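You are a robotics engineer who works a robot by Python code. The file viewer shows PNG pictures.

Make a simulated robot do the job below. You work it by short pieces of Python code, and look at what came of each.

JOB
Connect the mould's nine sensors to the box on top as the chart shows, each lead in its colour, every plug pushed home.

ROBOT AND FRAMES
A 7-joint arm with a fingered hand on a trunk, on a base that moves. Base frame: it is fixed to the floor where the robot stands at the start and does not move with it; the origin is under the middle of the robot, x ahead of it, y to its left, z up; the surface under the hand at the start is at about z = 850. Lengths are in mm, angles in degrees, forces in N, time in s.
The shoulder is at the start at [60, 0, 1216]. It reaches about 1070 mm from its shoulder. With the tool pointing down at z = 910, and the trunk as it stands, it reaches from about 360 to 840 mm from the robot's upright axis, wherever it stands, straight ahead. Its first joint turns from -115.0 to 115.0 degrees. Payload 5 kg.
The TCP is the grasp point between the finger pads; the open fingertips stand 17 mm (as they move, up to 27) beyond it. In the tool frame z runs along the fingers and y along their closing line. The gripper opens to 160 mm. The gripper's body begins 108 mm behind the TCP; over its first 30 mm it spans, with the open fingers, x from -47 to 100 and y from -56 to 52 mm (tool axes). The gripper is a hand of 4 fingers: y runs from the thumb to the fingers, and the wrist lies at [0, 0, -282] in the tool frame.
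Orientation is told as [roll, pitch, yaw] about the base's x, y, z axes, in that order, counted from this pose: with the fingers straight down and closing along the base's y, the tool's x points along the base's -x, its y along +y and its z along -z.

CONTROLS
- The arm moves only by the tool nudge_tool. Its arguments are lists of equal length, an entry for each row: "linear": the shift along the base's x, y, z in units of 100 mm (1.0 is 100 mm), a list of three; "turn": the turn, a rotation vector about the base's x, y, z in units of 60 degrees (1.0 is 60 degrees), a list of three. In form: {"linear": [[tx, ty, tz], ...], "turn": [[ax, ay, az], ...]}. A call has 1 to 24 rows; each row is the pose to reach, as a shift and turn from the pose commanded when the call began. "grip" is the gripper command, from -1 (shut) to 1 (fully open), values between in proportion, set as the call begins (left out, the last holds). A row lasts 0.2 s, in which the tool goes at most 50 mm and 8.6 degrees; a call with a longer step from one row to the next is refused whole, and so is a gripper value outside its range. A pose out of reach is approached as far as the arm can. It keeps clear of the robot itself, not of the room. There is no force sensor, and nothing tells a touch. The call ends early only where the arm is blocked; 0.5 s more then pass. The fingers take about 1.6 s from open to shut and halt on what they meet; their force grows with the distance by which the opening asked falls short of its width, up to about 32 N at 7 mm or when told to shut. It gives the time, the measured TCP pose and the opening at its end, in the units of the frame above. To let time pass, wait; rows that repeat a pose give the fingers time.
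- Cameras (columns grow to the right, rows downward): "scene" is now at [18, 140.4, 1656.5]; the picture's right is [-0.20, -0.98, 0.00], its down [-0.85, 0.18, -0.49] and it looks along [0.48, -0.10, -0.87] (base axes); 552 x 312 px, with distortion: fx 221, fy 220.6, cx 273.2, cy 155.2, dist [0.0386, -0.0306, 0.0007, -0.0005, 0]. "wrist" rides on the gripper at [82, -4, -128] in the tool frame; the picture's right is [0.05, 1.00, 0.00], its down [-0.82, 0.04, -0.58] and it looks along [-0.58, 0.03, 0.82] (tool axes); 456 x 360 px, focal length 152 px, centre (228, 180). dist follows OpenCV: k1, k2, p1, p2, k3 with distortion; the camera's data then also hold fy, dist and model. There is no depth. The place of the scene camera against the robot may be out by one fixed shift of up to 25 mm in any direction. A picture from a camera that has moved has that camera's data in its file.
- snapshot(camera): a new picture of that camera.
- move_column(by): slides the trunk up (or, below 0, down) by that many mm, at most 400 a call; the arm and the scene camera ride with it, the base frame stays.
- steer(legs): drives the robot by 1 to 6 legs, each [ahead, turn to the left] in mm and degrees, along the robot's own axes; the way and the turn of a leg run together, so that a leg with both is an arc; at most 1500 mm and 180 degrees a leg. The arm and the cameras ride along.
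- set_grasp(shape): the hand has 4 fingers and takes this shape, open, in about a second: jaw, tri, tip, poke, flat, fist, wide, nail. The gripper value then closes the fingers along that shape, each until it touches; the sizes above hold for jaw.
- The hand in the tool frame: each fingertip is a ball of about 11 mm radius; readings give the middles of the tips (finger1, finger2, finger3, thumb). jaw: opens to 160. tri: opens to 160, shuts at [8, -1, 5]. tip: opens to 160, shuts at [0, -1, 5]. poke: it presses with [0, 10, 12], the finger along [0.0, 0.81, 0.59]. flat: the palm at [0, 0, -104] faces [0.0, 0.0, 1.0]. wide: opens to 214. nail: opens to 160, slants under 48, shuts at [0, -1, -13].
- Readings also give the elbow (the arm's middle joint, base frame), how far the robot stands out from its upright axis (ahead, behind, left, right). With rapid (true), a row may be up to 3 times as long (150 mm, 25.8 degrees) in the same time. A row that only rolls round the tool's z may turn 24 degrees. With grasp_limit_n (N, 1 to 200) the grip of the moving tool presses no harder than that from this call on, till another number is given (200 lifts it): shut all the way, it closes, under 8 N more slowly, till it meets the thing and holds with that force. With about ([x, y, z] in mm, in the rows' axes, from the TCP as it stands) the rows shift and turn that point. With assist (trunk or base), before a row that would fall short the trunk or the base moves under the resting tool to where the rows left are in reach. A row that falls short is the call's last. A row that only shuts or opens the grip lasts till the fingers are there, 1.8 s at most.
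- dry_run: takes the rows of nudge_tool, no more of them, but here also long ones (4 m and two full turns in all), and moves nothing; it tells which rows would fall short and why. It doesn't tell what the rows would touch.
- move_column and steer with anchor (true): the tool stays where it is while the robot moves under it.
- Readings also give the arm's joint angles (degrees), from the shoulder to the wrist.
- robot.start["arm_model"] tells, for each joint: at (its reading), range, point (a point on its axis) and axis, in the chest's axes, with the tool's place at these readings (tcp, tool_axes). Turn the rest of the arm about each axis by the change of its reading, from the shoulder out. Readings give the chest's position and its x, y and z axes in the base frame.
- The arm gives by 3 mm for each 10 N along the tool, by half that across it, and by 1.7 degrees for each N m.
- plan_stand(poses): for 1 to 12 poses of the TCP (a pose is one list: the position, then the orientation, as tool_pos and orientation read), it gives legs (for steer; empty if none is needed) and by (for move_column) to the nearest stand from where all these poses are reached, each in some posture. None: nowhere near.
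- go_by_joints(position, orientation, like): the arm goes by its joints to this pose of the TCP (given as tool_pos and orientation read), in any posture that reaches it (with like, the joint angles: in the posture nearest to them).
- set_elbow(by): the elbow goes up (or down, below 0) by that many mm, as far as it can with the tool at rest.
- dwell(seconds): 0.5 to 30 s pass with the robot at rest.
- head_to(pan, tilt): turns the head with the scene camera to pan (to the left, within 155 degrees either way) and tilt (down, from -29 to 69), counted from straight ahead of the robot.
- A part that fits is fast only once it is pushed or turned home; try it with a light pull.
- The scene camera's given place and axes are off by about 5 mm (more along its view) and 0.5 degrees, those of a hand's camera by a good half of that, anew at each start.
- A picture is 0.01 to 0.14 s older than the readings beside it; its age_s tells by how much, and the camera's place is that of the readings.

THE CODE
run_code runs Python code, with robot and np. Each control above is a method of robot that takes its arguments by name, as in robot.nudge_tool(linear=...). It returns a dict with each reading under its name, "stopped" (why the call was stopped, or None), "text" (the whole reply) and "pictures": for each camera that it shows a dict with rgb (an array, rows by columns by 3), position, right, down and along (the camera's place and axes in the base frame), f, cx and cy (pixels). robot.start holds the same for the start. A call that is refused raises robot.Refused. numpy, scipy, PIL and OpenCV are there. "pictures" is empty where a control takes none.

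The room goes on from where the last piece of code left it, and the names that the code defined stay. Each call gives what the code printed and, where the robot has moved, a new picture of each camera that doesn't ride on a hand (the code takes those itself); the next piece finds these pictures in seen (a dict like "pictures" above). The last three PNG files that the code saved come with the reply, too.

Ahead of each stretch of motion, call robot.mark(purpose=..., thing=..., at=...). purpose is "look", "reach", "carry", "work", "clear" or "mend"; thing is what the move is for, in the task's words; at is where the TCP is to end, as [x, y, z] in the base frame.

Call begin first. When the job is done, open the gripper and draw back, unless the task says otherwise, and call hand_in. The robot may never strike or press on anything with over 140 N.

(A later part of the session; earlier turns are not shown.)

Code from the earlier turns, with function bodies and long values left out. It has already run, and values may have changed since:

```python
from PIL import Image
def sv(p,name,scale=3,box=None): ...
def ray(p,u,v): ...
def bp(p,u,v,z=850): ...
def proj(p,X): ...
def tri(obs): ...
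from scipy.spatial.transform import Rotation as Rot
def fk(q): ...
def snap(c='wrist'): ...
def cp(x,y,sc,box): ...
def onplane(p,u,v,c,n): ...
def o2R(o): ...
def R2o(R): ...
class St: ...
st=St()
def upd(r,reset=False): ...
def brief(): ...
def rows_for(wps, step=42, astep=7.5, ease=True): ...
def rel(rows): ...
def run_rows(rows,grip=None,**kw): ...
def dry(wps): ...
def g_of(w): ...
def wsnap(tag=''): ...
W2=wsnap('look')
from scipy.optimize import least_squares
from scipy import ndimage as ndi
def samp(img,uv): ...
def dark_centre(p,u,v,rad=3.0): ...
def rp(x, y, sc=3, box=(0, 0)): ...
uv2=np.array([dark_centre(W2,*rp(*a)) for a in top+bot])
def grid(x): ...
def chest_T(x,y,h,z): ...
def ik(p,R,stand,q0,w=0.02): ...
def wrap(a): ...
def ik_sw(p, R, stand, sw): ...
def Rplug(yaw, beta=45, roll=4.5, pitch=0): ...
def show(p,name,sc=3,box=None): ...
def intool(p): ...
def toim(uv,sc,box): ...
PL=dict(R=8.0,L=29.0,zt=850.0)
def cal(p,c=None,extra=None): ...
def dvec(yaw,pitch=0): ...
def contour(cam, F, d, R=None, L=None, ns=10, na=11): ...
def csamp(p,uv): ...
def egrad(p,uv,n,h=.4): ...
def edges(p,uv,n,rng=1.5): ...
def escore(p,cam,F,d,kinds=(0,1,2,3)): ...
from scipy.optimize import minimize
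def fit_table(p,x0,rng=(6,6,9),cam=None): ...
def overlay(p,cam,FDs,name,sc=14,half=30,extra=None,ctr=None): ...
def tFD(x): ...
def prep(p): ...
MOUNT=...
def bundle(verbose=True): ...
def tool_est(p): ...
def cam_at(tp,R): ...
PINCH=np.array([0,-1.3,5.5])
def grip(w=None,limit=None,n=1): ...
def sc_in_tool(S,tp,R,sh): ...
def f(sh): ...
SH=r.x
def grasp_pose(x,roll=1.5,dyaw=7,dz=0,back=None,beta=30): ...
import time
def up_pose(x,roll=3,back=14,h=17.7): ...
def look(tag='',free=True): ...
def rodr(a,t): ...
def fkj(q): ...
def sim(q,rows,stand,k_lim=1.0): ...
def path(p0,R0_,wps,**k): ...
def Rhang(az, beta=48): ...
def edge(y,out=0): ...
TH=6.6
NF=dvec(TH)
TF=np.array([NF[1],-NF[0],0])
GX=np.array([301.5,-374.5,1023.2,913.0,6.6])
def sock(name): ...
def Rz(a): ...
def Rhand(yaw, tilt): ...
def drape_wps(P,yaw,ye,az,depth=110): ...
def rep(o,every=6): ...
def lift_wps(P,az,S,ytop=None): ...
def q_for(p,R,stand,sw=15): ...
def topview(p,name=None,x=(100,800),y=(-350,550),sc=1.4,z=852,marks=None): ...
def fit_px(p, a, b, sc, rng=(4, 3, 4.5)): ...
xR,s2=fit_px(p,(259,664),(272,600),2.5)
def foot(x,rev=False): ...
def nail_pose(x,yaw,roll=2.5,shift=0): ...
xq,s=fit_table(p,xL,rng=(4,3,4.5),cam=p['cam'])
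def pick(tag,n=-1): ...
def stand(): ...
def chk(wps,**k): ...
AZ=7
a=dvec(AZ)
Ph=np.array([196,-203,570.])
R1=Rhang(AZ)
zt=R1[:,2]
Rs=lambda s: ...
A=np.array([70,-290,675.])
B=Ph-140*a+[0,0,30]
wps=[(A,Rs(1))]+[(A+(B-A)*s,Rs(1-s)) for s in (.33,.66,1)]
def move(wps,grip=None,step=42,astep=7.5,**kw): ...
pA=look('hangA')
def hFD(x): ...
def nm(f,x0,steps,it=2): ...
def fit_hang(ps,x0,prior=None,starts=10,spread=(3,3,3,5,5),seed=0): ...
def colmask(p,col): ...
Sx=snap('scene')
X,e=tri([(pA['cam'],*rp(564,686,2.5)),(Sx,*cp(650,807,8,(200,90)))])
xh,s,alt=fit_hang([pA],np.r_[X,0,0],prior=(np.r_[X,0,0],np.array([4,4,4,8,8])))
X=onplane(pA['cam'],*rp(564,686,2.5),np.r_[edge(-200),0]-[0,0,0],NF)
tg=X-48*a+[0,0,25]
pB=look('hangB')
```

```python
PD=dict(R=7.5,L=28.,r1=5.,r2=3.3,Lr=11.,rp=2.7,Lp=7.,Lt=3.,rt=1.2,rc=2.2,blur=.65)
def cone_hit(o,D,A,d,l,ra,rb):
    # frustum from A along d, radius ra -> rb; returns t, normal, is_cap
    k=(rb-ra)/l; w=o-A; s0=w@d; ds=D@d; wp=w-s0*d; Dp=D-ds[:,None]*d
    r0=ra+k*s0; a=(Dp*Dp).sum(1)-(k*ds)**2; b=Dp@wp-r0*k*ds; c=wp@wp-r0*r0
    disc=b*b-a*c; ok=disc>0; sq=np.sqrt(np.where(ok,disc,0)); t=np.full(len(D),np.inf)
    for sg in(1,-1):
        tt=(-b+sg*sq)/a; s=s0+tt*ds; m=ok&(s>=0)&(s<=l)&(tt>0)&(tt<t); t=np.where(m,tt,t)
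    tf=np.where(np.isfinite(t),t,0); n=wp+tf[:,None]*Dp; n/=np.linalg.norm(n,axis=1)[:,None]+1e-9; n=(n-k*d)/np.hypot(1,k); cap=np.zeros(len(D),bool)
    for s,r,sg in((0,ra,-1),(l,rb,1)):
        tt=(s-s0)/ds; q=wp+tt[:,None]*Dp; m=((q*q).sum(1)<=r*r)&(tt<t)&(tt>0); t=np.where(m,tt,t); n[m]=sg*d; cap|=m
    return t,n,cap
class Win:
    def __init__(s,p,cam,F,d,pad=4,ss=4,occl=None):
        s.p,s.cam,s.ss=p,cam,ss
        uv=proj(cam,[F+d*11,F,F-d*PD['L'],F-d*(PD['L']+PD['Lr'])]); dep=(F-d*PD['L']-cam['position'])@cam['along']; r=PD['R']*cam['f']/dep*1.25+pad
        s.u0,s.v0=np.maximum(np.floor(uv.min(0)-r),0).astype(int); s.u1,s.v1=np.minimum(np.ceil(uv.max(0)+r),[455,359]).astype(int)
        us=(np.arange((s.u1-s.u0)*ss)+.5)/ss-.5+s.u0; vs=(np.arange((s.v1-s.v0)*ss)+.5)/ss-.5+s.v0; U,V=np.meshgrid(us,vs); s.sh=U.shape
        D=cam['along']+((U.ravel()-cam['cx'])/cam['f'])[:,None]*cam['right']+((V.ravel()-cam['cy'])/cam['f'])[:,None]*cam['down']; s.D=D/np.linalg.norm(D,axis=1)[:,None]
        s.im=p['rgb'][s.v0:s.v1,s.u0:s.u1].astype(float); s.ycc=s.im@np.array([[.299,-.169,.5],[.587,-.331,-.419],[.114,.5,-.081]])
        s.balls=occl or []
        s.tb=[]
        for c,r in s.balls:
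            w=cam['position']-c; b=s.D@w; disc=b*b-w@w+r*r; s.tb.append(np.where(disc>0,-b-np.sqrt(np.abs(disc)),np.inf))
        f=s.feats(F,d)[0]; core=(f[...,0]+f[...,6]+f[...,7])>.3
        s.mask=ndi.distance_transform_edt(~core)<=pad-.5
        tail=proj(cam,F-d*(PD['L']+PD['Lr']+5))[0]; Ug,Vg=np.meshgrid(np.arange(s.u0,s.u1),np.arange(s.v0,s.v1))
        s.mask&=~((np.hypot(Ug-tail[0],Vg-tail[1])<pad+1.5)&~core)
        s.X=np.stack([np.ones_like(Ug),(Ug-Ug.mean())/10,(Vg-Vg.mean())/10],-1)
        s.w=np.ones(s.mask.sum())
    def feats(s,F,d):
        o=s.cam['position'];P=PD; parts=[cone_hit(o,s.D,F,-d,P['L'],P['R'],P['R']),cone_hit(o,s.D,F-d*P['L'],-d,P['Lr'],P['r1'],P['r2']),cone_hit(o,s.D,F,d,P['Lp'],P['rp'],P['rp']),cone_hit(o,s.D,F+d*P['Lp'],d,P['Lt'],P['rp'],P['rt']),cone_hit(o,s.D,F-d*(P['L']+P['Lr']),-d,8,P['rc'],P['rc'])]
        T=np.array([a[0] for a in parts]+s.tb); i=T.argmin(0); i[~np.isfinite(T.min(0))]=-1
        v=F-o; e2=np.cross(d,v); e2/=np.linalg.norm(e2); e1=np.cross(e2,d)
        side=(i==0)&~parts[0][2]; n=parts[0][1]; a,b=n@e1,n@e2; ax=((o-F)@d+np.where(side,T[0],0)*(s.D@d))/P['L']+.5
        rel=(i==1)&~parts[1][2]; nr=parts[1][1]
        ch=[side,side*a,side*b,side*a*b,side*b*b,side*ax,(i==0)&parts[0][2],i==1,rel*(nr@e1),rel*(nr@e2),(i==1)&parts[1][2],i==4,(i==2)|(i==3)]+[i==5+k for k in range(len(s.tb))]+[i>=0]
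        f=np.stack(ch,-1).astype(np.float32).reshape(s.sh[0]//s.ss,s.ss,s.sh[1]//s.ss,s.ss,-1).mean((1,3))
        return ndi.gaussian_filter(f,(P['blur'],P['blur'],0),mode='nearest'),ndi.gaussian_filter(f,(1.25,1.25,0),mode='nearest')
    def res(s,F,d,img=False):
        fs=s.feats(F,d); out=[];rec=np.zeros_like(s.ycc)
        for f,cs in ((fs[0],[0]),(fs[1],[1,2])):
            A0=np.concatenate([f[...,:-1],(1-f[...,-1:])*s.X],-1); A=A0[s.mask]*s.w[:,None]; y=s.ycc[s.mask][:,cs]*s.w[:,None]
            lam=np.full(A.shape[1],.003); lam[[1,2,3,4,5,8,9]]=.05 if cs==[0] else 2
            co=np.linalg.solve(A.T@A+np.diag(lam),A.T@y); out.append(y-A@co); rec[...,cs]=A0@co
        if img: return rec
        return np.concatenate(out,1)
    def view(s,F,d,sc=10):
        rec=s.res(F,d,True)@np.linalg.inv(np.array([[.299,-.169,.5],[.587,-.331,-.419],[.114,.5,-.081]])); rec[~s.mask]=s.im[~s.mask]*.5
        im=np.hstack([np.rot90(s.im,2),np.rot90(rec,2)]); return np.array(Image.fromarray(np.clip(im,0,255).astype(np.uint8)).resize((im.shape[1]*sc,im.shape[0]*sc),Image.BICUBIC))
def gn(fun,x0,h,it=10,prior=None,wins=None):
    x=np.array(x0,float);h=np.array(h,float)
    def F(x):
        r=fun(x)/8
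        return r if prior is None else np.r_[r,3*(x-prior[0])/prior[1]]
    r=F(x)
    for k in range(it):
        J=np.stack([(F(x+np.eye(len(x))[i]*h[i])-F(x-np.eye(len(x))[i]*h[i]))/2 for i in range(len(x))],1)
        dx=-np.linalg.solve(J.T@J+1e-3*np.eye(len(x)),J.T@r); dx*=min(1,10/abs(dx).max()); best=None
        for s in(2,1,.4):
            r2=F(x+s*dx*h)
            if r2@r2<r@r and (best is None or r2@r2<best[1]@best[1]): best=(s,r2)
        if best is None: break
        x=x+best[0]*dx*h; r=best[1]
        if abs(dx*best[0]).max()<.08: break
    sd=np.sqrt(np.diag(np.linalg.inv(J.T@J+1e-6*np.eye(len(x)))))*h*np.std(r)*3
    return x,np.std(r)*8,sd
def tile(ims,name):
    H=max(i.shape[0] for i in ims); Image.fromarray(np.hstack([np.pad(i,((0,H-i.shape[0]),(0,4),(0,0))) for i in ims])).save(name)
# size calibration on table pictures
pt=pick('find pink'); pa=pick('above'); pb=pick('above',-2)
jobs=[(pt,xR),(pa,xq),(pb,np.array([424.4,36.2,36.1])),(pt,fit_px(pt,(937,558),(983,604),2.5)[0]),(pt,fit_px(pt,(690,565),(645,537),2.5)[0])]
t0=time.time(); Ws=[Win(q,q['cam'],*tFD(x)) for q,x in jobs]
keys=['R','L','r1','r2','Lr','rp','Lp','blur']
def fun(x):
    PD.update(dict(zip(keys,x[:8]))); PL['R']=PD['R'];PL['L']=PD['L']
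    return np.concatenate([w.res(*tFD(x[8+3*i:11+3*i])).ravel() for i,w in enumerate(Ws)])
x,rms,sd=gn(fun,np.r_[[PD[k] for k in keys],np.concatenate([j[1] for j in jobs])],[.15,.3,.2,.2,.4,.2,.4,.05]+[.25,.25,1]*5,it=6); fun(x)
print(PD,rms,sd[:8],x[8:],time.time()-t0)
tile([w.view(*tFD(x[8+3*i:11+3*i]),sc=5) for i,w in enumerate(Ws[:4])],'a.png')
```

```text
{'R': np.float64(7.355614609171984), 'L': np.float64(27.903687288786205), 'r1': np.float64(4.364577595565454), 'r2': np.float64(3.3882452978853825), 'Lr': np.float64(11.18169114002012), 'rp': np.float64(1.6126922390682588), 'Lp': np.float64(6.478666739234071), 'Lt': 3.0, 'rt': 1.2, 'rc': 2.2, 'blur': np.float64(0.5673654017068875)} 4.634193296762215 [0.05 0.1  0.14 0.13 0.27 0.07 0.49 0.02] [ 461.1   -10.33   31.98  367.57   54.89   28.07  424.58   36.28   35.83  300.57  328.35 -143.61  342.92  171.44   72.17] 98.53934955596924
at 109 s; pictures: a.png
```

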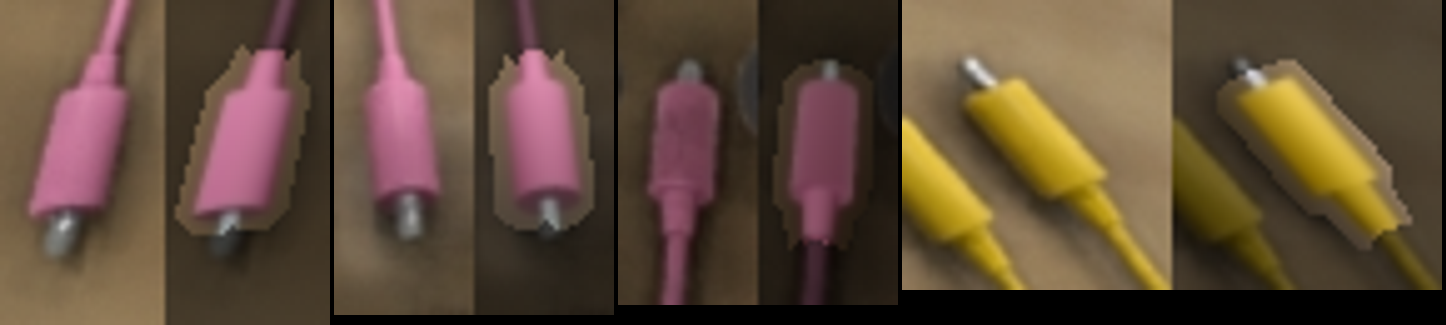

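```python
PD.update(R=7.4,L=28.,r1=4.5,r2=3.3,Lr=11.2,rp=2.9,Lp=9.,Lt=3.,rt=1.3,blur=.58); PL['R']=7.4;PL['L']=28
def balls(p):
    return [(p['ep']+p['eR']@np.array(p['tips'][1]),10.),(p['ep']+p['eR']@np.array(p['tips'][3]),11.8)]
def fit_hang2(ps,x0,name='a.png',prior=None,rounds=2):
    x=np.array(x0,float)
    for k in range(rounds):
        Ws=[Win(q,q['cam'],*hFD(x),ss=3,pad=4) for q in ps]
        x,rms,sd=gn(lambda x:np.concatenate([w.res(*hFD(x)).ravel() for w in Ws]),x,[.35,.35,.6,1.5,1.5],it=7,prior=prior)
    tile([w.view(*hFD(x),sc=9) for w in Ws],name); return x,rms,sd
X,e=tri([(pA['cam'],*rp(564,686,2.5)),(pB['cam'],*rp(566,562,2.5))]); print(X,e)
t0=time.time(); xh,rms,sd=fit_hang2([pA,pB],np.r_[X,0,-3]); print(xh,rms,sd,time.time()-t0)
```

```text
[ 208.44 -199.87  534.03] [array([-0.1, -0. ]), array([0.2, 0. ])]
[ 206.65 -200.3   537.41   -2.92   -7.57] 3.0850283306739836 [0.3  0.08 0.46 0.59 0.3 ] 3.921255350112915
at 109 s; pictures: a.png
```

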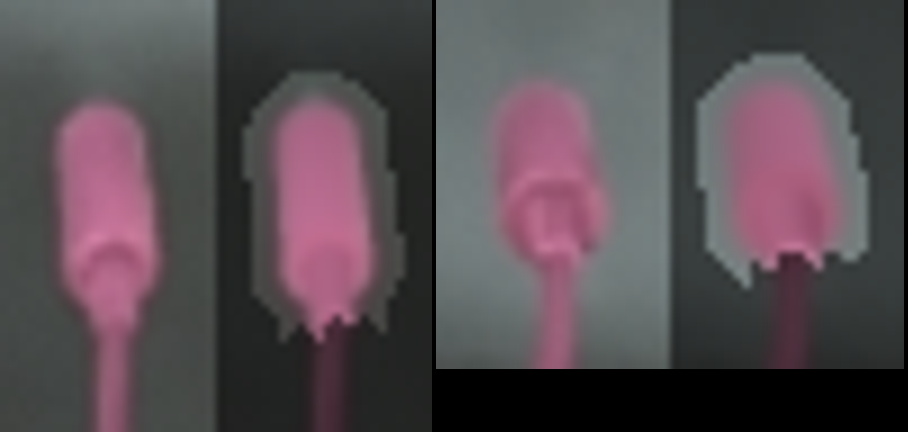

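```python
def hang_pose(x,az,beta=46,dyaw=6,back=20.5,offs=1.5):
    F,d=hFD(x); u=-dvec(az); u=u-(u@d)*d; u/=np.linalg.norm(u); M=np.c_[d,np.cross(u,d),u]
    R=M@Rplug(dyaw,beta,0); return F-d*back+u*offs-R@PINCH,R
gp,gR=hang_pose(xh,AZ); off=st.cp-pB['meas']; print(gp,R2o(gR),off)
wps=[(gp+off-22*a,gR),(gp+off,gR,12)]; chk(wps)
robot.mark(purpose='reach',thing='pink lead, hanging plug',at=list(gp))
move(wps,grip=g_of(30),step=16,astep=5); brief(); pC=look('hangC')
xh2,rms,sd=fit_hang2([pA,pB,pC],xh,rounds=1); print(xh2,rms,sd)
def inhand(p,F,d):
    return p['eR'].T@(F-p['ep']),p['eR'].T@d
def rel_pinch(p,F,d):
    c=(np.array(p['tips'][1])+np.array(p['tips'][3]))/2; c=p['ep']+p['eR']@np.array([0,c[1],5.5]); l=p['eR'][:,1]; u=np.cross(d,l);u/=np.linalg.norm(u); l=np.cross(u,d)
    dt=p['eR'].T@d
    return dict(back=round((F-c)@d,1),pinch_left=round((c-F)@l,1),pinch_up=round((c-F)@u,1),beta=round(np.degrees(np.arctan2(dt[2],-dt[0])),1),dyaw=round(-np.degrees(np.arcsin(dt[1])),1))
print(rel_pinch(pC,*hFD(xh2)))
xc,rms,sd=fit_hang2([pC],xh2,'b.png',prior=(xh2,np.array([3,3,1,5,5])),rounds=1); print(xc,rms,sd,rel_pinch(pC,*hFD(xc)))
overlay(pC,pC['cam'],[hFD(xc)],'w.png',sc=8,half=60,extra=[b[0] for b in balls(pC)]);
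```

```text
[ 202.02 -200.38  548.33] [  16.99   38.88 -161.74] [ 0.47 -0.37 -3.26]
maxerr 0  min|q6| 60  maxstep 6  q4max 100 q1 73..81 q5 55..58 q7 2..6 end [ 73.  89.  60.  90.  58. -62.   2.]
t 110.0 pos [202.6, -199.4, 544.3] ori [17.0, 38.6, -161.5] w 29.9 cmd-meas [-0.11 -1.35  0.77] q [73.0, 87.8, 60.1, 90.3, 59.1, -61.8, 1.7] stop None
[ 204.4  -200.62  540.87   -5.48   -7.96] 3.3819452070207503 [0.14 0.07 0.23 0.45 0.29]
{'back': np.float64(14.7), 'pinch_left': np.float64(-1.5), 'pinch_up': np.float64(-1.6), 'beta': np.float64(43.6), 'dyaw': np.float64(6.0)}
[ 204.4  -200.62  540.87   -5.48   -7.96] 3.833416196697894 [0.21 0.2  0.42 0.77 0.64] {'back': np.float64(14.7), 'pinch_left': np.float64(-1.5), 'pinch_up': np.float64(-1.6), 'beta': np.float64(43.6), 'dyaw': np.float64(6.0)}
at 110 s; pictures: scene, a.png, b.png, w.png
```

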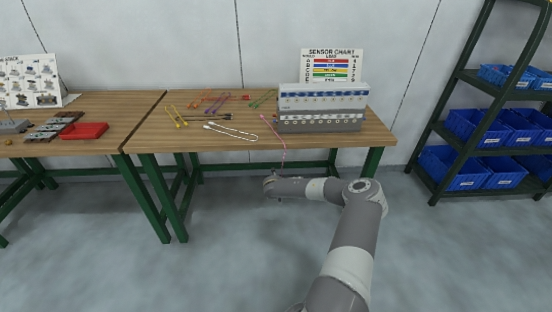

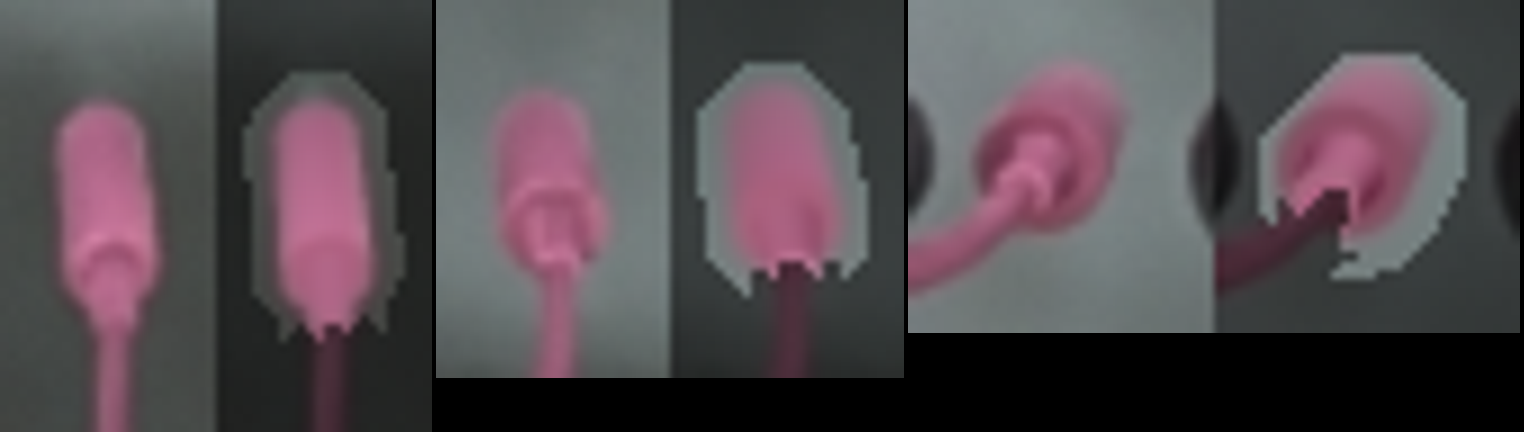

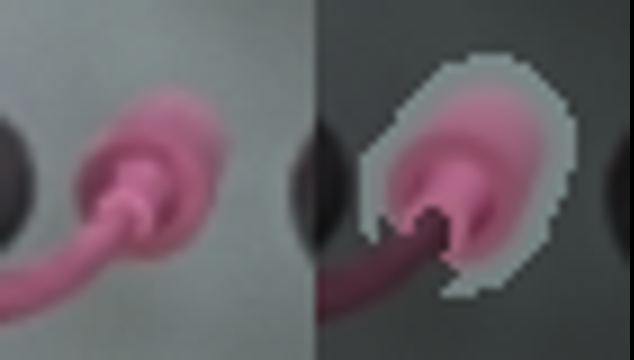

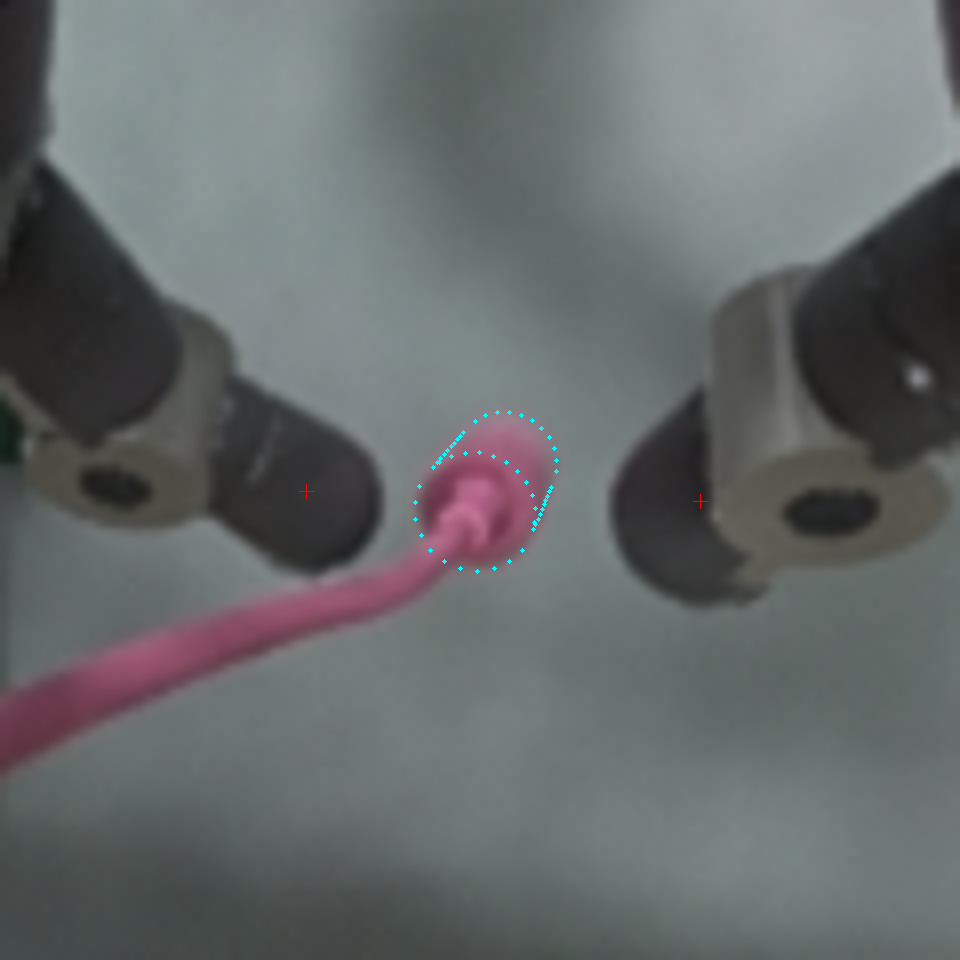

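```python
xm=xh2+[0.4,0,-.8,.8,0]
gp,gR=hang_pose(xm,AZ); dlt=gp-pC['meas']; print(dlt)
move([(st.cp+dlt,gR)],step=4); brief(); pD=look('hangD')
xd,rms,sd=fit_hang2([pD],xm+[.2,.1,.1,.3,.3],'b.png',prior=(xm,np.array([3,3,2,5,5])),rounds=1); rp_=rel_pinch(pD,*hFD(xd)); print(xd,rms,sd,rp_)
if abs(rp_['pinch_left'])<3 and -1<rp_['pinch_up']<3.5 and 18<rp_['back']<23:
    grip(limit=20); grip(); brief(); pE=look('held'); print(pE['tips'])
    overlay(pE,pE['cam'],[hFD(xd)],'w.png',sc=8,half=60,extra=[b[0] for b in balls(pE)]);
```

```text
[-1.87 -0.93  5.57]
t 110.7 pos [198.9, -201.5, 551.2] ori [16.6, 37.3, -162.2] w 29.9 cmd-meas [ 1.72 -0.19 -0.56] q [72.9, 86.6, 60.2, 90.4, 62.3, -61.9, 0.2] stop None
[ 204.81 -201.19  538.7    -4.66   -8.06] 4.158714620409751 [0.24 0.23 0.67 0.91 0.74] {'back': np.float64(22.0), 'pinch_left': np.float64(0.1), 'pinch_up': np.float64(2.6), 'beta': np.float64(45.9), 'dyaw': np.float64(5.7)}
t 112.7 pos [199.0, -201.6, 551.1] ori [16.6, 37.3, -162.2] w 12.1 cmd-meas [ 1.62 -0.09 -0.46] q [72.9, 86.6, 60.2, 90.3, 62.4, -61.9, 0.1] stop None
[[30.0, 103.5, -0.1], [0.6, 16.0, 5.1], [-29.6, 103.6, -0.3], [0.1, -16.1, 2.9]]
at 113 s; pictures: scene, b.png, w.png
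```

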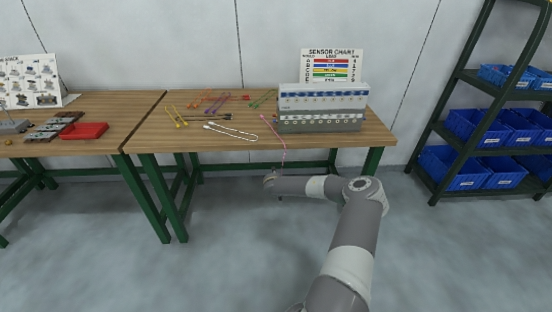

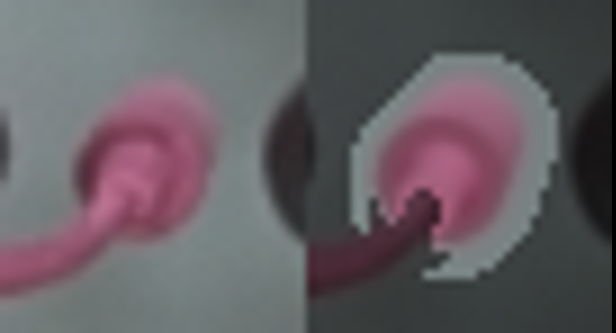

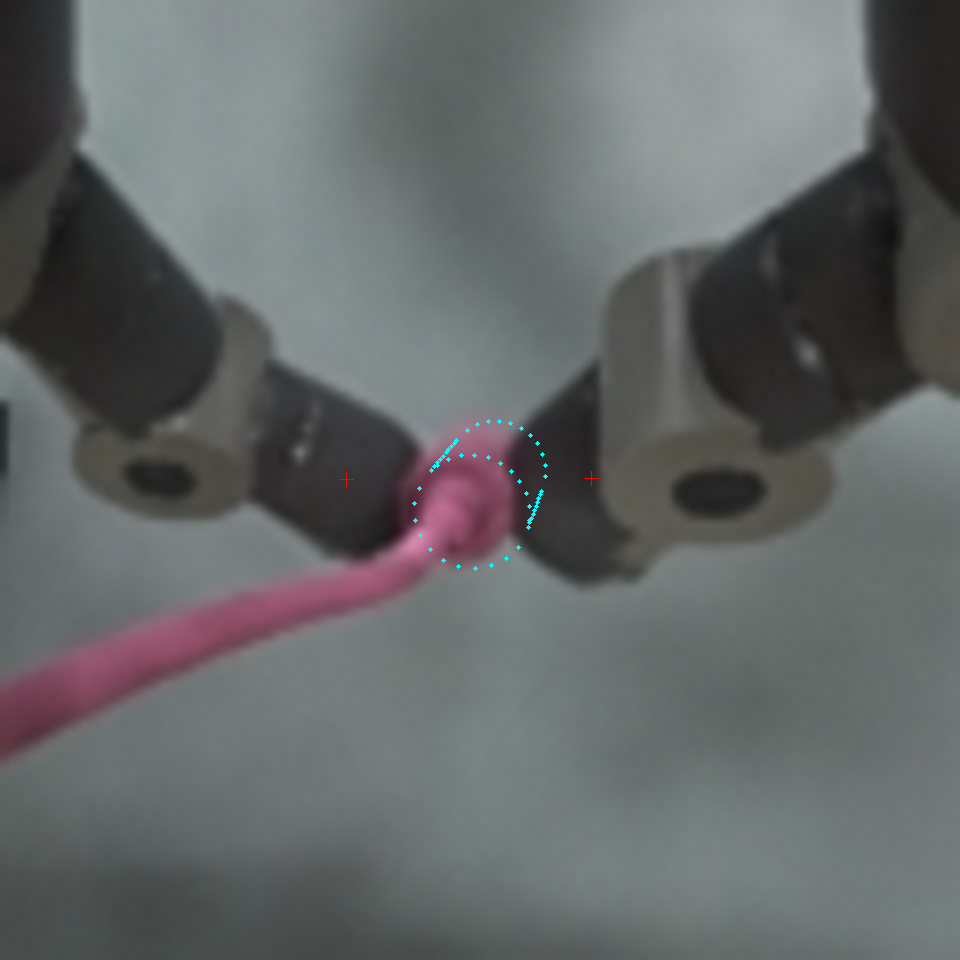

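```python
def tFD2(x):
    # plug in the tool frame: x = point on the axis 20 mm behind the front (3), beta, dyaw
    b,y=np.radians(x[3:5]); d=np.array([-np.cos(b)*np.cos(y),-np.sin(y),np.sin(b)*np.cos(y)]); return x[:3]+20*d,d
def fit_inhand(p,x0,name='b.png',ax_sd=1.0):
    T=cal(MOUNT); b0=np.array([p['tips'][1],p['tips'][3]],float); b0[:,0]=0
    F,d=tFD2(x0); u=np.cross(d,[0,1,0]); u/=np.linalg.norm(u); l=np.cross(u,d)
    def unpack(z):
        x=np.r_[x0[:3]+z[0]*d+z[1]*l+z[2]*u,x0[3:]+z[3:5]]; return x,[(b0[0]+z[5]*l+z[6]*u,10.3),(b0[1]+z[7]*l+z[8]*u,12.)]
    z=np.zeros(9)
    for k in range(2):
        x,bl=unpack(z); w=Win(p,T,*tFD2(x),ss=4,pad=3.5,occl=bl)
        def fun(z):
            x,bl=unpack(z); w.tb=[]
            for c,r in bl:
                q=T['position']-c; b=w.D@q; disc=b*b-q@q+r*r; w.tb.append(np.where(disc>0,-b-np.sqrt(np.abs(disc)),np.inf))
            return w.res(*tFD2(x)).ravel()
        z,rms,sd=gn(fun,z,[.8,.3,.3,1.2,1.2,.3,.4,.3,.4],it=6,prior=(np.zeros(9),np.array([ax_sd,3,3,5,5,1.5,1.5,1.5,1.5])))
    fun(z); x,bl=unpack(z)
    if name: tile([w.view(*tFD2(x),sc=14)],name)
    return x,rms,sd,z
F,d=inhand(pD,*hFD(xd)); x0=np.r_[F-20*d,45.9,5.7]; x0[1]+=1; print(x0)
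xi,rms,sd,z=fit_inhand(pE,x0); print(xi,rms,sd,z)
def ins_pose(S,xi,gap,roll=0,yaw=0,pitch=0):
    # hand pose that puts the plug's front face gap mm before socket S
    F,d=tFD2(xi); u=np.cross(d,[0,1,0]); u/=np.linalg.norm(u); Mt=np.c_[d,np.cross(u,d),u]
    Mw=(Rot.from_euler('z',TH+yaw,degrees=True)*Rot.from_euler('y',-pitch,degrees=True)*Rot.from_euler('x',roll,degrees=True)).as_matrix()
    R=Mw@Mt.T; return S-gap*NF-R@F,R
print(ins_pose(sock('J'),xi,30)[0],R2o(ins_pose(sock('J'),xi,30)[1]))
def lift_wps(P,az,S,xi,sgn=-1,ytop=None,roll=0):
    a=dvec(az); R1=Rhang(az); zt=R1[:,2]
    A=P-45*a+[0,0,110]; B=P-90*a; B[2]=1080
    A2=P-110*a; A2[2]=max(A[2]+60,800)
    w=[(A,R1),(A2,R1)]
    for s in (.33,.66,1): w.append((A2+(B-A2)*s,Rot.from_rotvec(zt*np.radians(sgn*180*s)).as_matrix()@R1))
    top=P-15*a; top[2]=1420
    w.append((top,Rplug(az,85,0),32))
    Q=S-125*NF; Q[2]=1330
    w.append((Q,Rplug(TH,78,0),32)); p1,R1=ins_pose(S,xi,85,roll); w.append((p1+[0,0,70],R1)); w.append((*ins_pose(S,xi,40,roll),25))
    return w
for sg in(-1,1):
    w=lift_wps(st.cp,AZ,sock('J'),xi,sg); o=chk(w); print([a_[0].round(0).tolist() for a_ in o[::10]])
```

```text
[ 0.48 -0.6   8.75 45.9   5.7 ]
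[ 0.49  0.41  7.84 44.19  6.83] 4.653713590743156 [0.35 0.18 0.2  0.96 0.72 0.25 0.37 0.12 0.16] [-0.75  0.93  0.63 -1.71  1.13 -0.83 -1.66 -0.28 -1.2 ]
[ 265.34 -540.77  918.96] [ -0.   -44.19  13.43]
maxerr 261  min|q6| 56  maxstep 20  q4max 120 q1 64..101 q5 63..117 q7 -172..3 end [  88.  104.  146.   69.   88. -107. -172.]
[[78.0, 83.0, 63.0, 97.0, 63.0, -60.0, 1.0], [99.0, 57.0, 85.0, 118.0, 92.0, -57.0, -34.0], [101.0, 56.0, 99.0, 110.0, 110.0, -69.0, -118.0], [78.0, 87.0, 134.0, 98.0, 114.0, -134.0, -172.0], [87.0, 59.0, 125.0, 82.0, 90.0, -81.0, -172.0], [100.0, 70.0, 134.0, 77.0, 90.0, -70.0, -172.0], [93.0, 93.0, 147.0, 73.0, 95.0, -103.0, -172.0]]
maxerr 0  min|q6| 28  maxstep 7  q4max 120 q1 78..112 q5 63..143 q7 1..139 end [102.  76.  93.  64. 126. -65.  98.]
[[78.0, 83.0, 63.0, 97.0, 63.0, -60.0, 1.0], [99.0, 58.0, 86.0, 118.0, 92.0, -59.0, 25.0], [103.0, 46.0, 93.0, 110.0, 114.0, -57.0, 85.0], [104.0, 31.0, 91.0, 98.0, 140.0, -55.0, 134.0], [107.0, 22.0, 93.0, 80.0, 128.0, -34.0, 138.0], [112.0, 54.0, 114.0, 73.0, 115.0, -48.0, 121.0], [111.0, 69.0, 108.0, 70.0, 126.0, -67.0, 104.0]]
at 113 s; pictures: b.png
```

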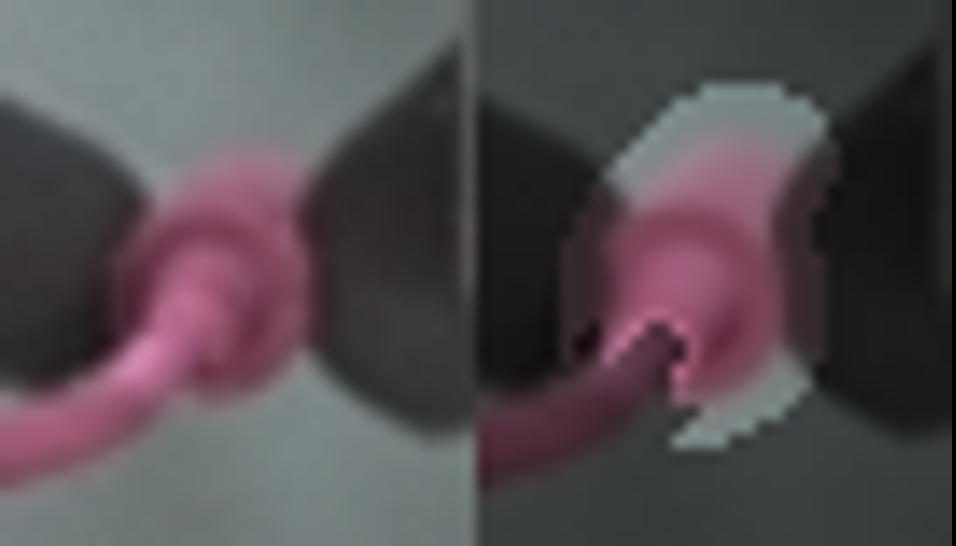

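```python
def run_rows(rows,grip=None,hold=False,**kw):
    while rows:
        n=0
        while n<min(24,len(rows)) and np.degrees(Rot.from_matrix(rows[n][1]@st.cR.T).magnitude())<172: n+=1
        ch,rows=rows[:n],rows[n:]
        lin,tr=rel(ch)
        a=dict(linear=lin,turn=tr,**kw)
        if grip is not None: a['grip']=grip
        r=robot.nudge_tool(**a); upd(r)
        st.cp,st.cR=ch[-1][0].copy(),ch[-1][1].copy()
        grip=None
        if r['stopped'] or np.linalg.norm(st.cp-st.p)>15:
            print('STOPPED',r['stopped']); print(r['text']); upd(r,True); st.bad=True; return r
        if hold and r['width']<4: print('LOST',r['width']); st.bad=True; return r
    st.bad=False
    return r
w=lift_wps(st.cp,AZ,sock('J'),xi,+1)
robot.mark(purpose='carry',thing='pink lead, first plug to mould socket J',at=list(w[-1][0]))
move(w[:6],hold=True); brief(); p=look('top'); show(p,'w.png',2); sv(snap('scene'),'a.png',2.5)
```

```text
t 122.5 pos [184.4, -203.1, 1420.3] ori [-1.2, -84.6, 8.4] w 12.1 cmd-meas [ 1.33 -0.42 -0.3 ] q [101.0, 21.9, 89.7, 74.5, 121.2, -30.8, 140.3] stop None
at 123 s; pictures: scene, w.png, a.png
```

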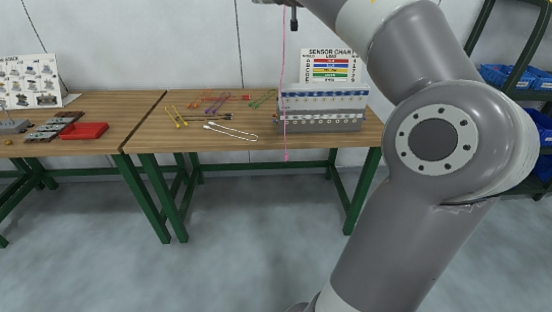

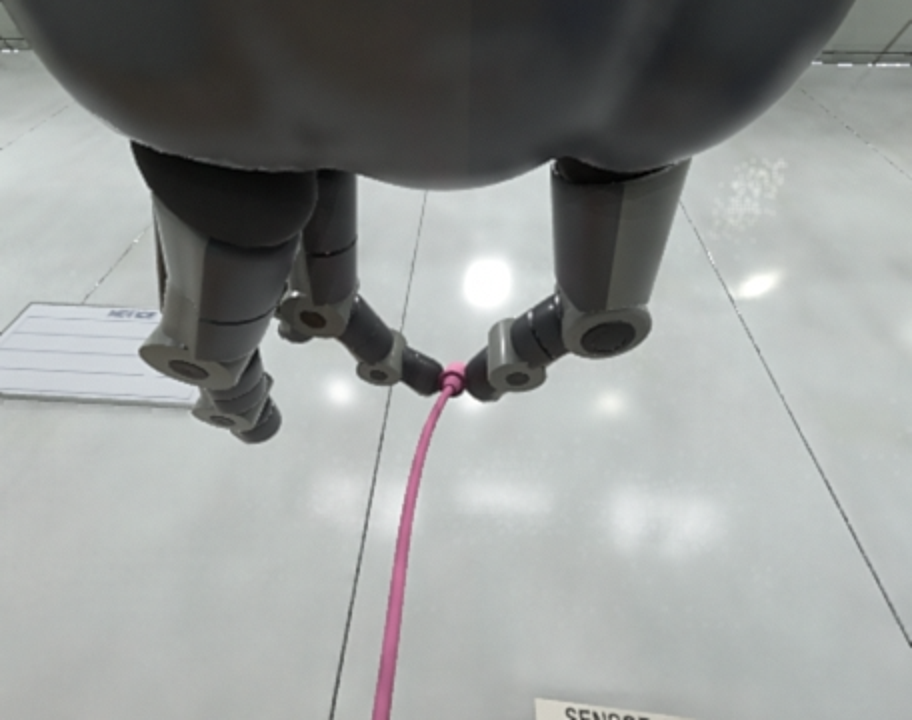

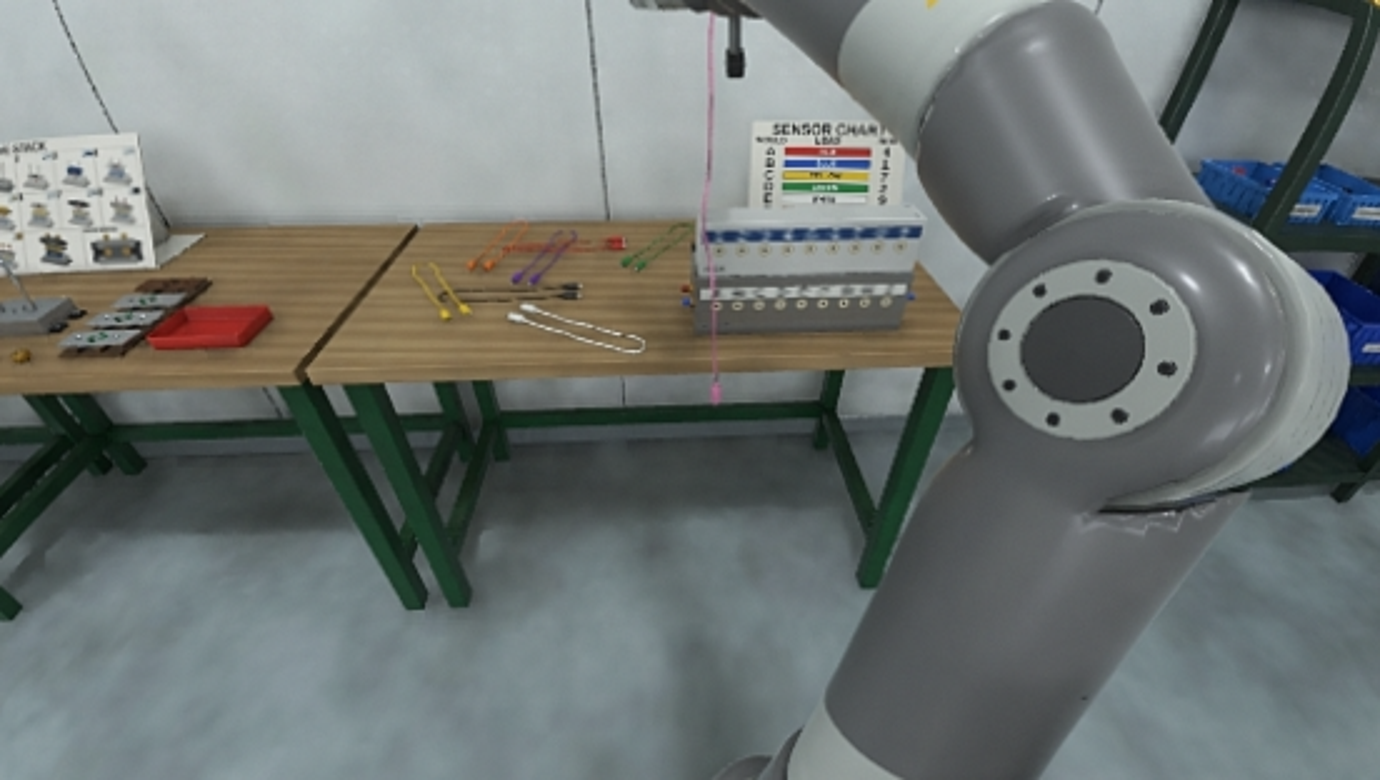

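```python
w2=[w[7],w[8]]; Q=w[6][0].copy(); Q[2]=1250; w2=[(Q,Rplug(TH,70,0),36)]+w2
chk(w2); print(dry(w2))
move(w2,hold=True); brief(); p=look('preJ'); print(p['tips']); show(p,'w.png',3)
```

```text
maxerr 0  min|q6| 30  maxstep 9  q4max 79 q1 102..112 q5 112..129 q7 99..137 end [102.  77.  95.  64. 124. -66.  99.]
every row is in reach
fingertips at the last pose, as now bent (base frame): [[215.0, -455.0, 895.0], [255.0, -525.0, 916.0], [257.0, -444.0, 937.0], [261.0, -557.0, 917.0]]
t 130.4 pos [252.8, -542.2, 918.3] ori [0.0, -44.2, 13.4] w 12.1 cmd-meas [2.61 0.28 0.66] q [102.2, 81.1, 101.3, 64.6, 118.7, -70.8, 101.4] stop None
[[29.5, 94.4, 3.7], [0.6, 16.0, 5.1], [-30.6, 95.2, 3.5], [0.1, -16.1, 2.9]]
at 131 s; pictures: scene, w.png
```

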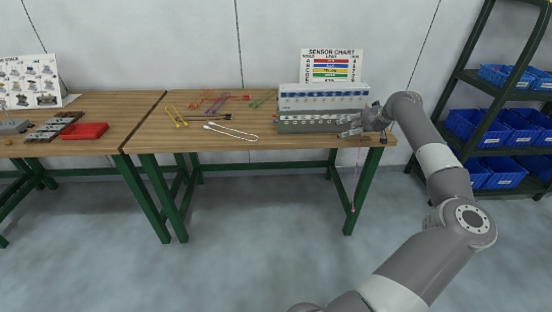

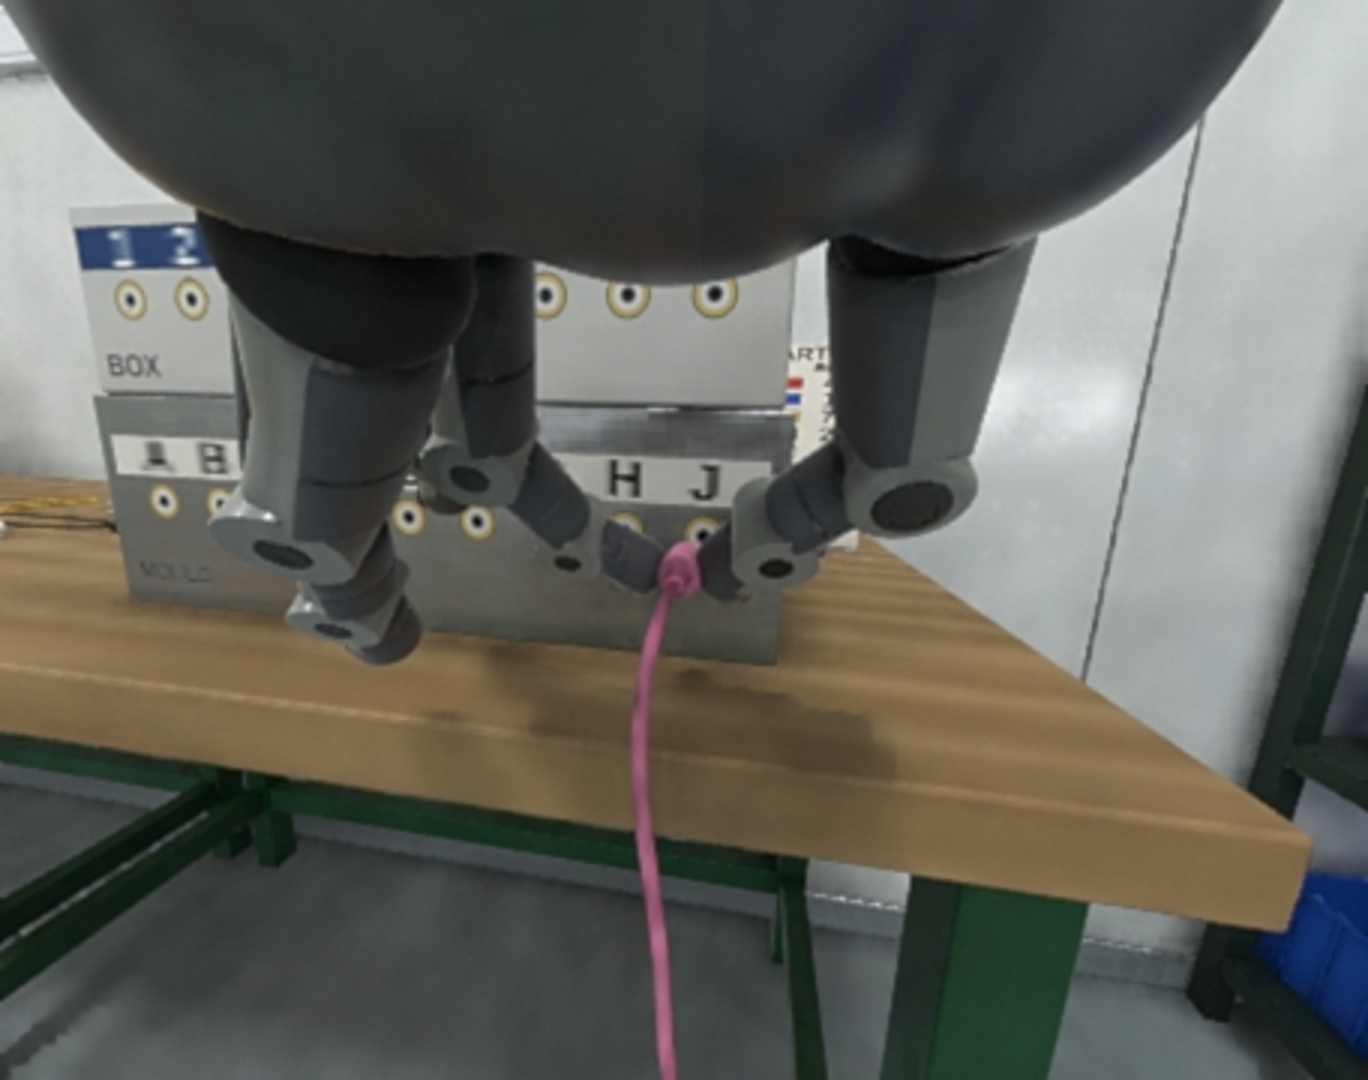

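```python
NAMES='123456789ABCDEFGHJ'
gg=np.mgrid[-9:9.01:.75,-9:9.01:.75].reshape(2,-1).T; gg=gg[np.hypot(*gg.T)<=8.6]; gr=np.hypot(*gg.T)
def gsamp(p,uv):
    if 'gs' not in p: p['gs']=ndi.spline_filter(p['rgb'].astype(float).mean(2),3)
    return ndi.map_coordinates(p['gs'],[uv[:,1],uv[:,0]],order=3,prefilter=False,mode='nearest')
def ring_uv(cam,S): return proj(cam,S+gg[:,:1]*TF+gg[:,1:]*np.array([0,0,1.]))
c2=cal(W2); vals=[]
for i in range(2,7):
    uv=ring_uv(c2,grid([*GX,40])[i]); uv+=uv2[i]-proj(c2,grid([*GX,40])[i])[0]; vals.append(gsamp(W2,uv))
vals=np.mean(vals,0); rb=np.arange(0,9,.5); prof=np.array([np.average(vals,weights=np.exp(-((gr-r)/.35)**2)+1e-9) for r in rb]); print(prof.round(0))
TPL=np.interp(gr,rb,prof); TPL=(TPL-TPL.mean())/np.linalg.norm(TPL-TPL.mean())
def find_socks(p,cam,rng=5,thr=.93):
    out={}
    G=grid([*GX,40])
    for i in range(18):
        if (G[i]-cam['position'])@cam['along']<30: continue
        uv=ring_uv(cam,G[i])
        if uv.min()<3 or uv[:,0].max()>452 or uv[:,1].max()>356: continue
        def f(s):
            v=gsamp(p,uv+s); v-=v.mean(); return -(v@TPL)/(np.linalg.norm(v)+1e-6)
        C=[np.array([a,b],float) for a in range(-rng,rng+1) for b in range(-rng,rng+1)]; s=min(C,key=f)
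        s,v=nm(f,s,[.4,.4],1)
        if -v>thr: out[i]=(proj(cam,G[i])[0]+s,-v)
    return out
def locate(p,thr=.95,verbose=True):
    # tool pose against the socket grid
    so=find_socks(p,p['cam'],thr=thr); G=grid([*GX,40]); ids=list(so); uv=np.array([so[i][0] for i in ids])
    tp0,R0_=tool_est(p)
    def pose(x): return tp0+x[:3],Rot.from_rotvec(np.radians(x[3:])).as_matrix()@R0_
    def f(x):
        r=[x[:3]/1.5,x[3:]/.2]
        if ids: r.append((proj(cam_at(*pose(x)),G[ids])-uv).ravel()/.15)
        return np.concatenate(r)
    s=least_squares(f,np.zeros(6),loss='soft_l1'); p['ep'],p['eR']=pose(s.x); p['cam']=cam_at(p['ep'],p['eR']); p['socks']=so
    sd=np.sqrt(np.diag(np.linalg.inv(s.jac.T@s.jac)))
    if verbose: print('socks',''.join(NAMES[i] for i in ids),'corr',s.x.round(2),'sd',sd[:3].round(2),'rms px %.2f'%(np.std(s.fun[6:])*.15 if ids else 0))
    return so
so=locate(p,thr=.9); print({NAMES[i]:round(v[1],3) for i,v in so.items()})
xi2,rms,sd,z=fit_inhand(p,xi); print(xi2,rms,sd,z)
def tip_err(p,xi,S):
    F,d=tFD2(xi); Fw=p['ep']+p['eR']@F; dw=p['eR']@d; e=Fw+dw*12-S
    return dict(gap=round((S-Fw)@NF,1),tip_right=round(e@TF,2),tip_up=round(e[2],2),yaw=round(np.degrees(np.arcsin(-dw@TF)),1),pitch=round(np.degrees(np.arcsin(dw[2])),1))
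print(tip_err(p,xi,sock('J')),tip_err(p,xi2,sock('J')))
```

```text
[  2.  11.  19.  40.  64.  87. 120. 146. 167. 185. 193. 193. 188. 179. 169. 158. 148. 141.]
socks 12AEF corr [-0.34  0.61 -1.23 -0.01 -0.01 -0.15] sd [0.89 0.51 0.44] rms px 0.04
{'1': np.float64(0.99), '2': np.float64(0.994), 'A': np.float64(0.989), 'E': np.float64(0.994), 'F': np.float64(0.983)}
[ 0.57 -0.08  8.14 41.83  7.19] 7.6290838374182535 [0.63 0.26 0.25 0.78 1.01 0.46 0.82 0.29 0.45] [ 0.2  -0.46 -0.27 -2.37  0.36 -0.19 -1.24 -0.32 -0.92]
{'gap': np.float64(42.8), 'tip_right': np.float64(-1.1), 'tip_up': np.float64(-1.14), 'yaw': np.float64(-0.2), 'pitch': np.float64(0.1)} {'gap': np.float64(42.6), 'tip_right': np.float64(-0.43), 'tip_up': np.float64(-0.11), 'yaw': np.float64(-0.5), 'pitch': np.float64(2.4)}
at 131 s; pictures: b.png
```

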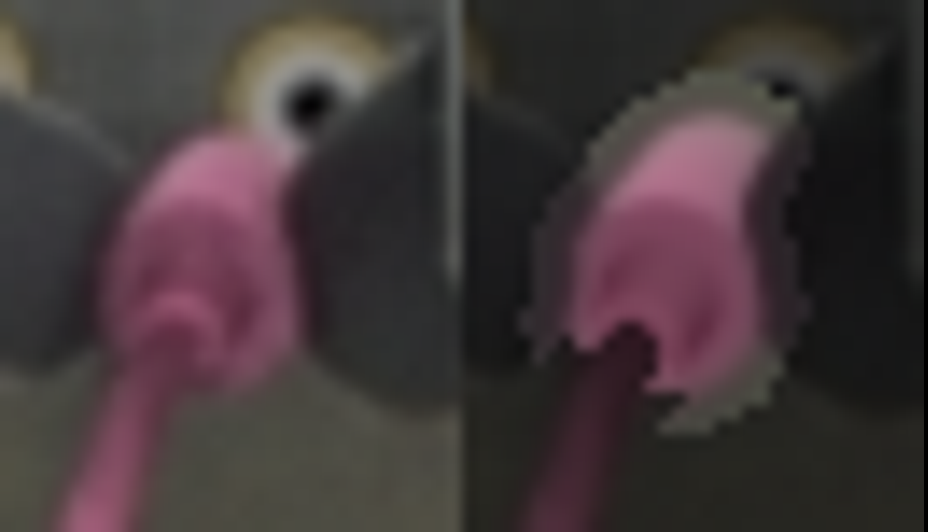

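```python
def find_socks(p,cam,rng=5,thr=.95):
    out={}; G=grid([*GX,40])
    for i in range(18):
        if (G[i]-cam['position'])@cam['along']<30: continue
        uv=ring_uv(cam,G[i])
        if uv.min()<3 or uv[:,0].max()>452 or uv[:,1].max()>356: continue
        for rad,th in((9,thr),(5.3,.975)):
            m=gr<=rad; T=TPL[m]-TPL[m].mean(); T/=np.linalg.norm(T)
            def f(s):
                v=gsamp(p,uv[m]+s); v-=v.mean(); return -(v@T)/max(np.linalg.norm(v),15*np.sqrt(m.sum()))
            C=[np.array([a,b],float) for a in range(-rng,rng+1) for b in range(-rng,rng+1)]; s=min(C,key=f)
            s,v=nm(f,s,[.4,.4],1)
            if -v>th: out[i]=(proj(cam,G[i])[0]+s,-v); break
    return out
xt,rms,sd,z=fit_inhand(pick('top'),xi,'a.png'); print(xt,rms,sd)
so=locate(p); print({NAMES[i]:(round(v[1],3),(v[0]-proj(p['cam'],sock(NAMES[i]))[0]).round(2)) for i,v in so.items()})
xi3=(xt+xi2)/2; print(tip_err(p,xt,sock('J')),tip_err(p,xi3,sock('J')))
def goto_rel(p,tp,R,step=10,pre=None,**k):
    dR=R@p['eR'].T; wp=[(st.cp+tp-p['ep'],dR@st.cR)]
    return move(wp,step=step,hold=True,**k)
robot.mark(purpose='work',thing='pink plug into mould socket J',at=list(ins_pose(sock('J'),xi3,0)[0]))
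goto_rel(p,*ins_pose(sock('J'),xi3,16),step=9); brief()
p=look('nearJ'); locate(p); print(tip_err(p,xi3,sock('J')),p['tips'])
ctr=proj(cal(MOUNT),[0,0,8])[0]
def zoom(p,name='w.png',xi=None,half=45,sc=9,extra=None):
    return overlay(p,cal(MOUNT),[tFD2(xi)] if xi is not None else [],name,sc=sc,half=half,ctr=ctr,extra=extra)
zoom(p,xi=xi3);
```

```text
[-0.39  0.77  9.6  42.51  4.62] 5.733291212496333 [0.44 0.12 0.16 0.54 0.51 0.09 0.1  0.08 0.1 ]
socks 1279AEF corr [-0.86  0.43 -1.05 -0.05 -0.   -0.23] sd [0.44 0.19 0.26] rms px 0.04
{'1': (np.float64(0.991), array([-0.  , -0.04])), '2': (np.float64(0.995), array([ 0.03, -0.02])), '7': (np.float64(0.975), array([-0.06,  0.04])), '9': (np.float64(0.984), array([ 0.03, -0.04])), 'A': (np.float64(0.99), array([0.02, 0.03])), 'E': (np.float64(0.995), array([0.01, 0.05])), 'F': (np.float64(0.983), array([-0.05,  0.01]))}
{'gap': np.float64(41.6), 'tip_right': np.float64(-2.73), 'tip_up': np.float64(-0.68), 'yaw': np.float64(1.9), 'pitch': np.float64(1.7)} {'gap': np.float64(42.4), 'tip_right': np.float64(-1.49), 'tip_up': np.float64(-0.3), 'yaw': np.float64(0.7), 'pitch': np.float64(2.1)}
t 131.8 pos [282.5, -539.0, 921.3] ori [-0.3, -42.0, 13.2] w 12.1 cmd-meas [-0.57 -0.89 -0.67] q [94.8, 79.8, 100.4, 53.3, 120.7, -74.3, 98.9] stop None
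socks 123ABFG corr [-1.15 -0.79 -1.26 -0.01 -0.02 -0.25] sd [0.67 0.39 0.33] rms px 0.05
{'gap': np.float64(13.7), 'tip_right': np.float64(0.6), 'tip_up': np.float64(0.14), 'yaw': np.float64(0.2), 'pitch': np.float64(-0.1)} [[29.5, 94.4, 3.7], [0.6, 16.0, 5.1], [-30.6, 95.2, 3.5], [0.1, -16.1, 2.9]]
at 132 s; pictures: scene, a.png, w.png
```

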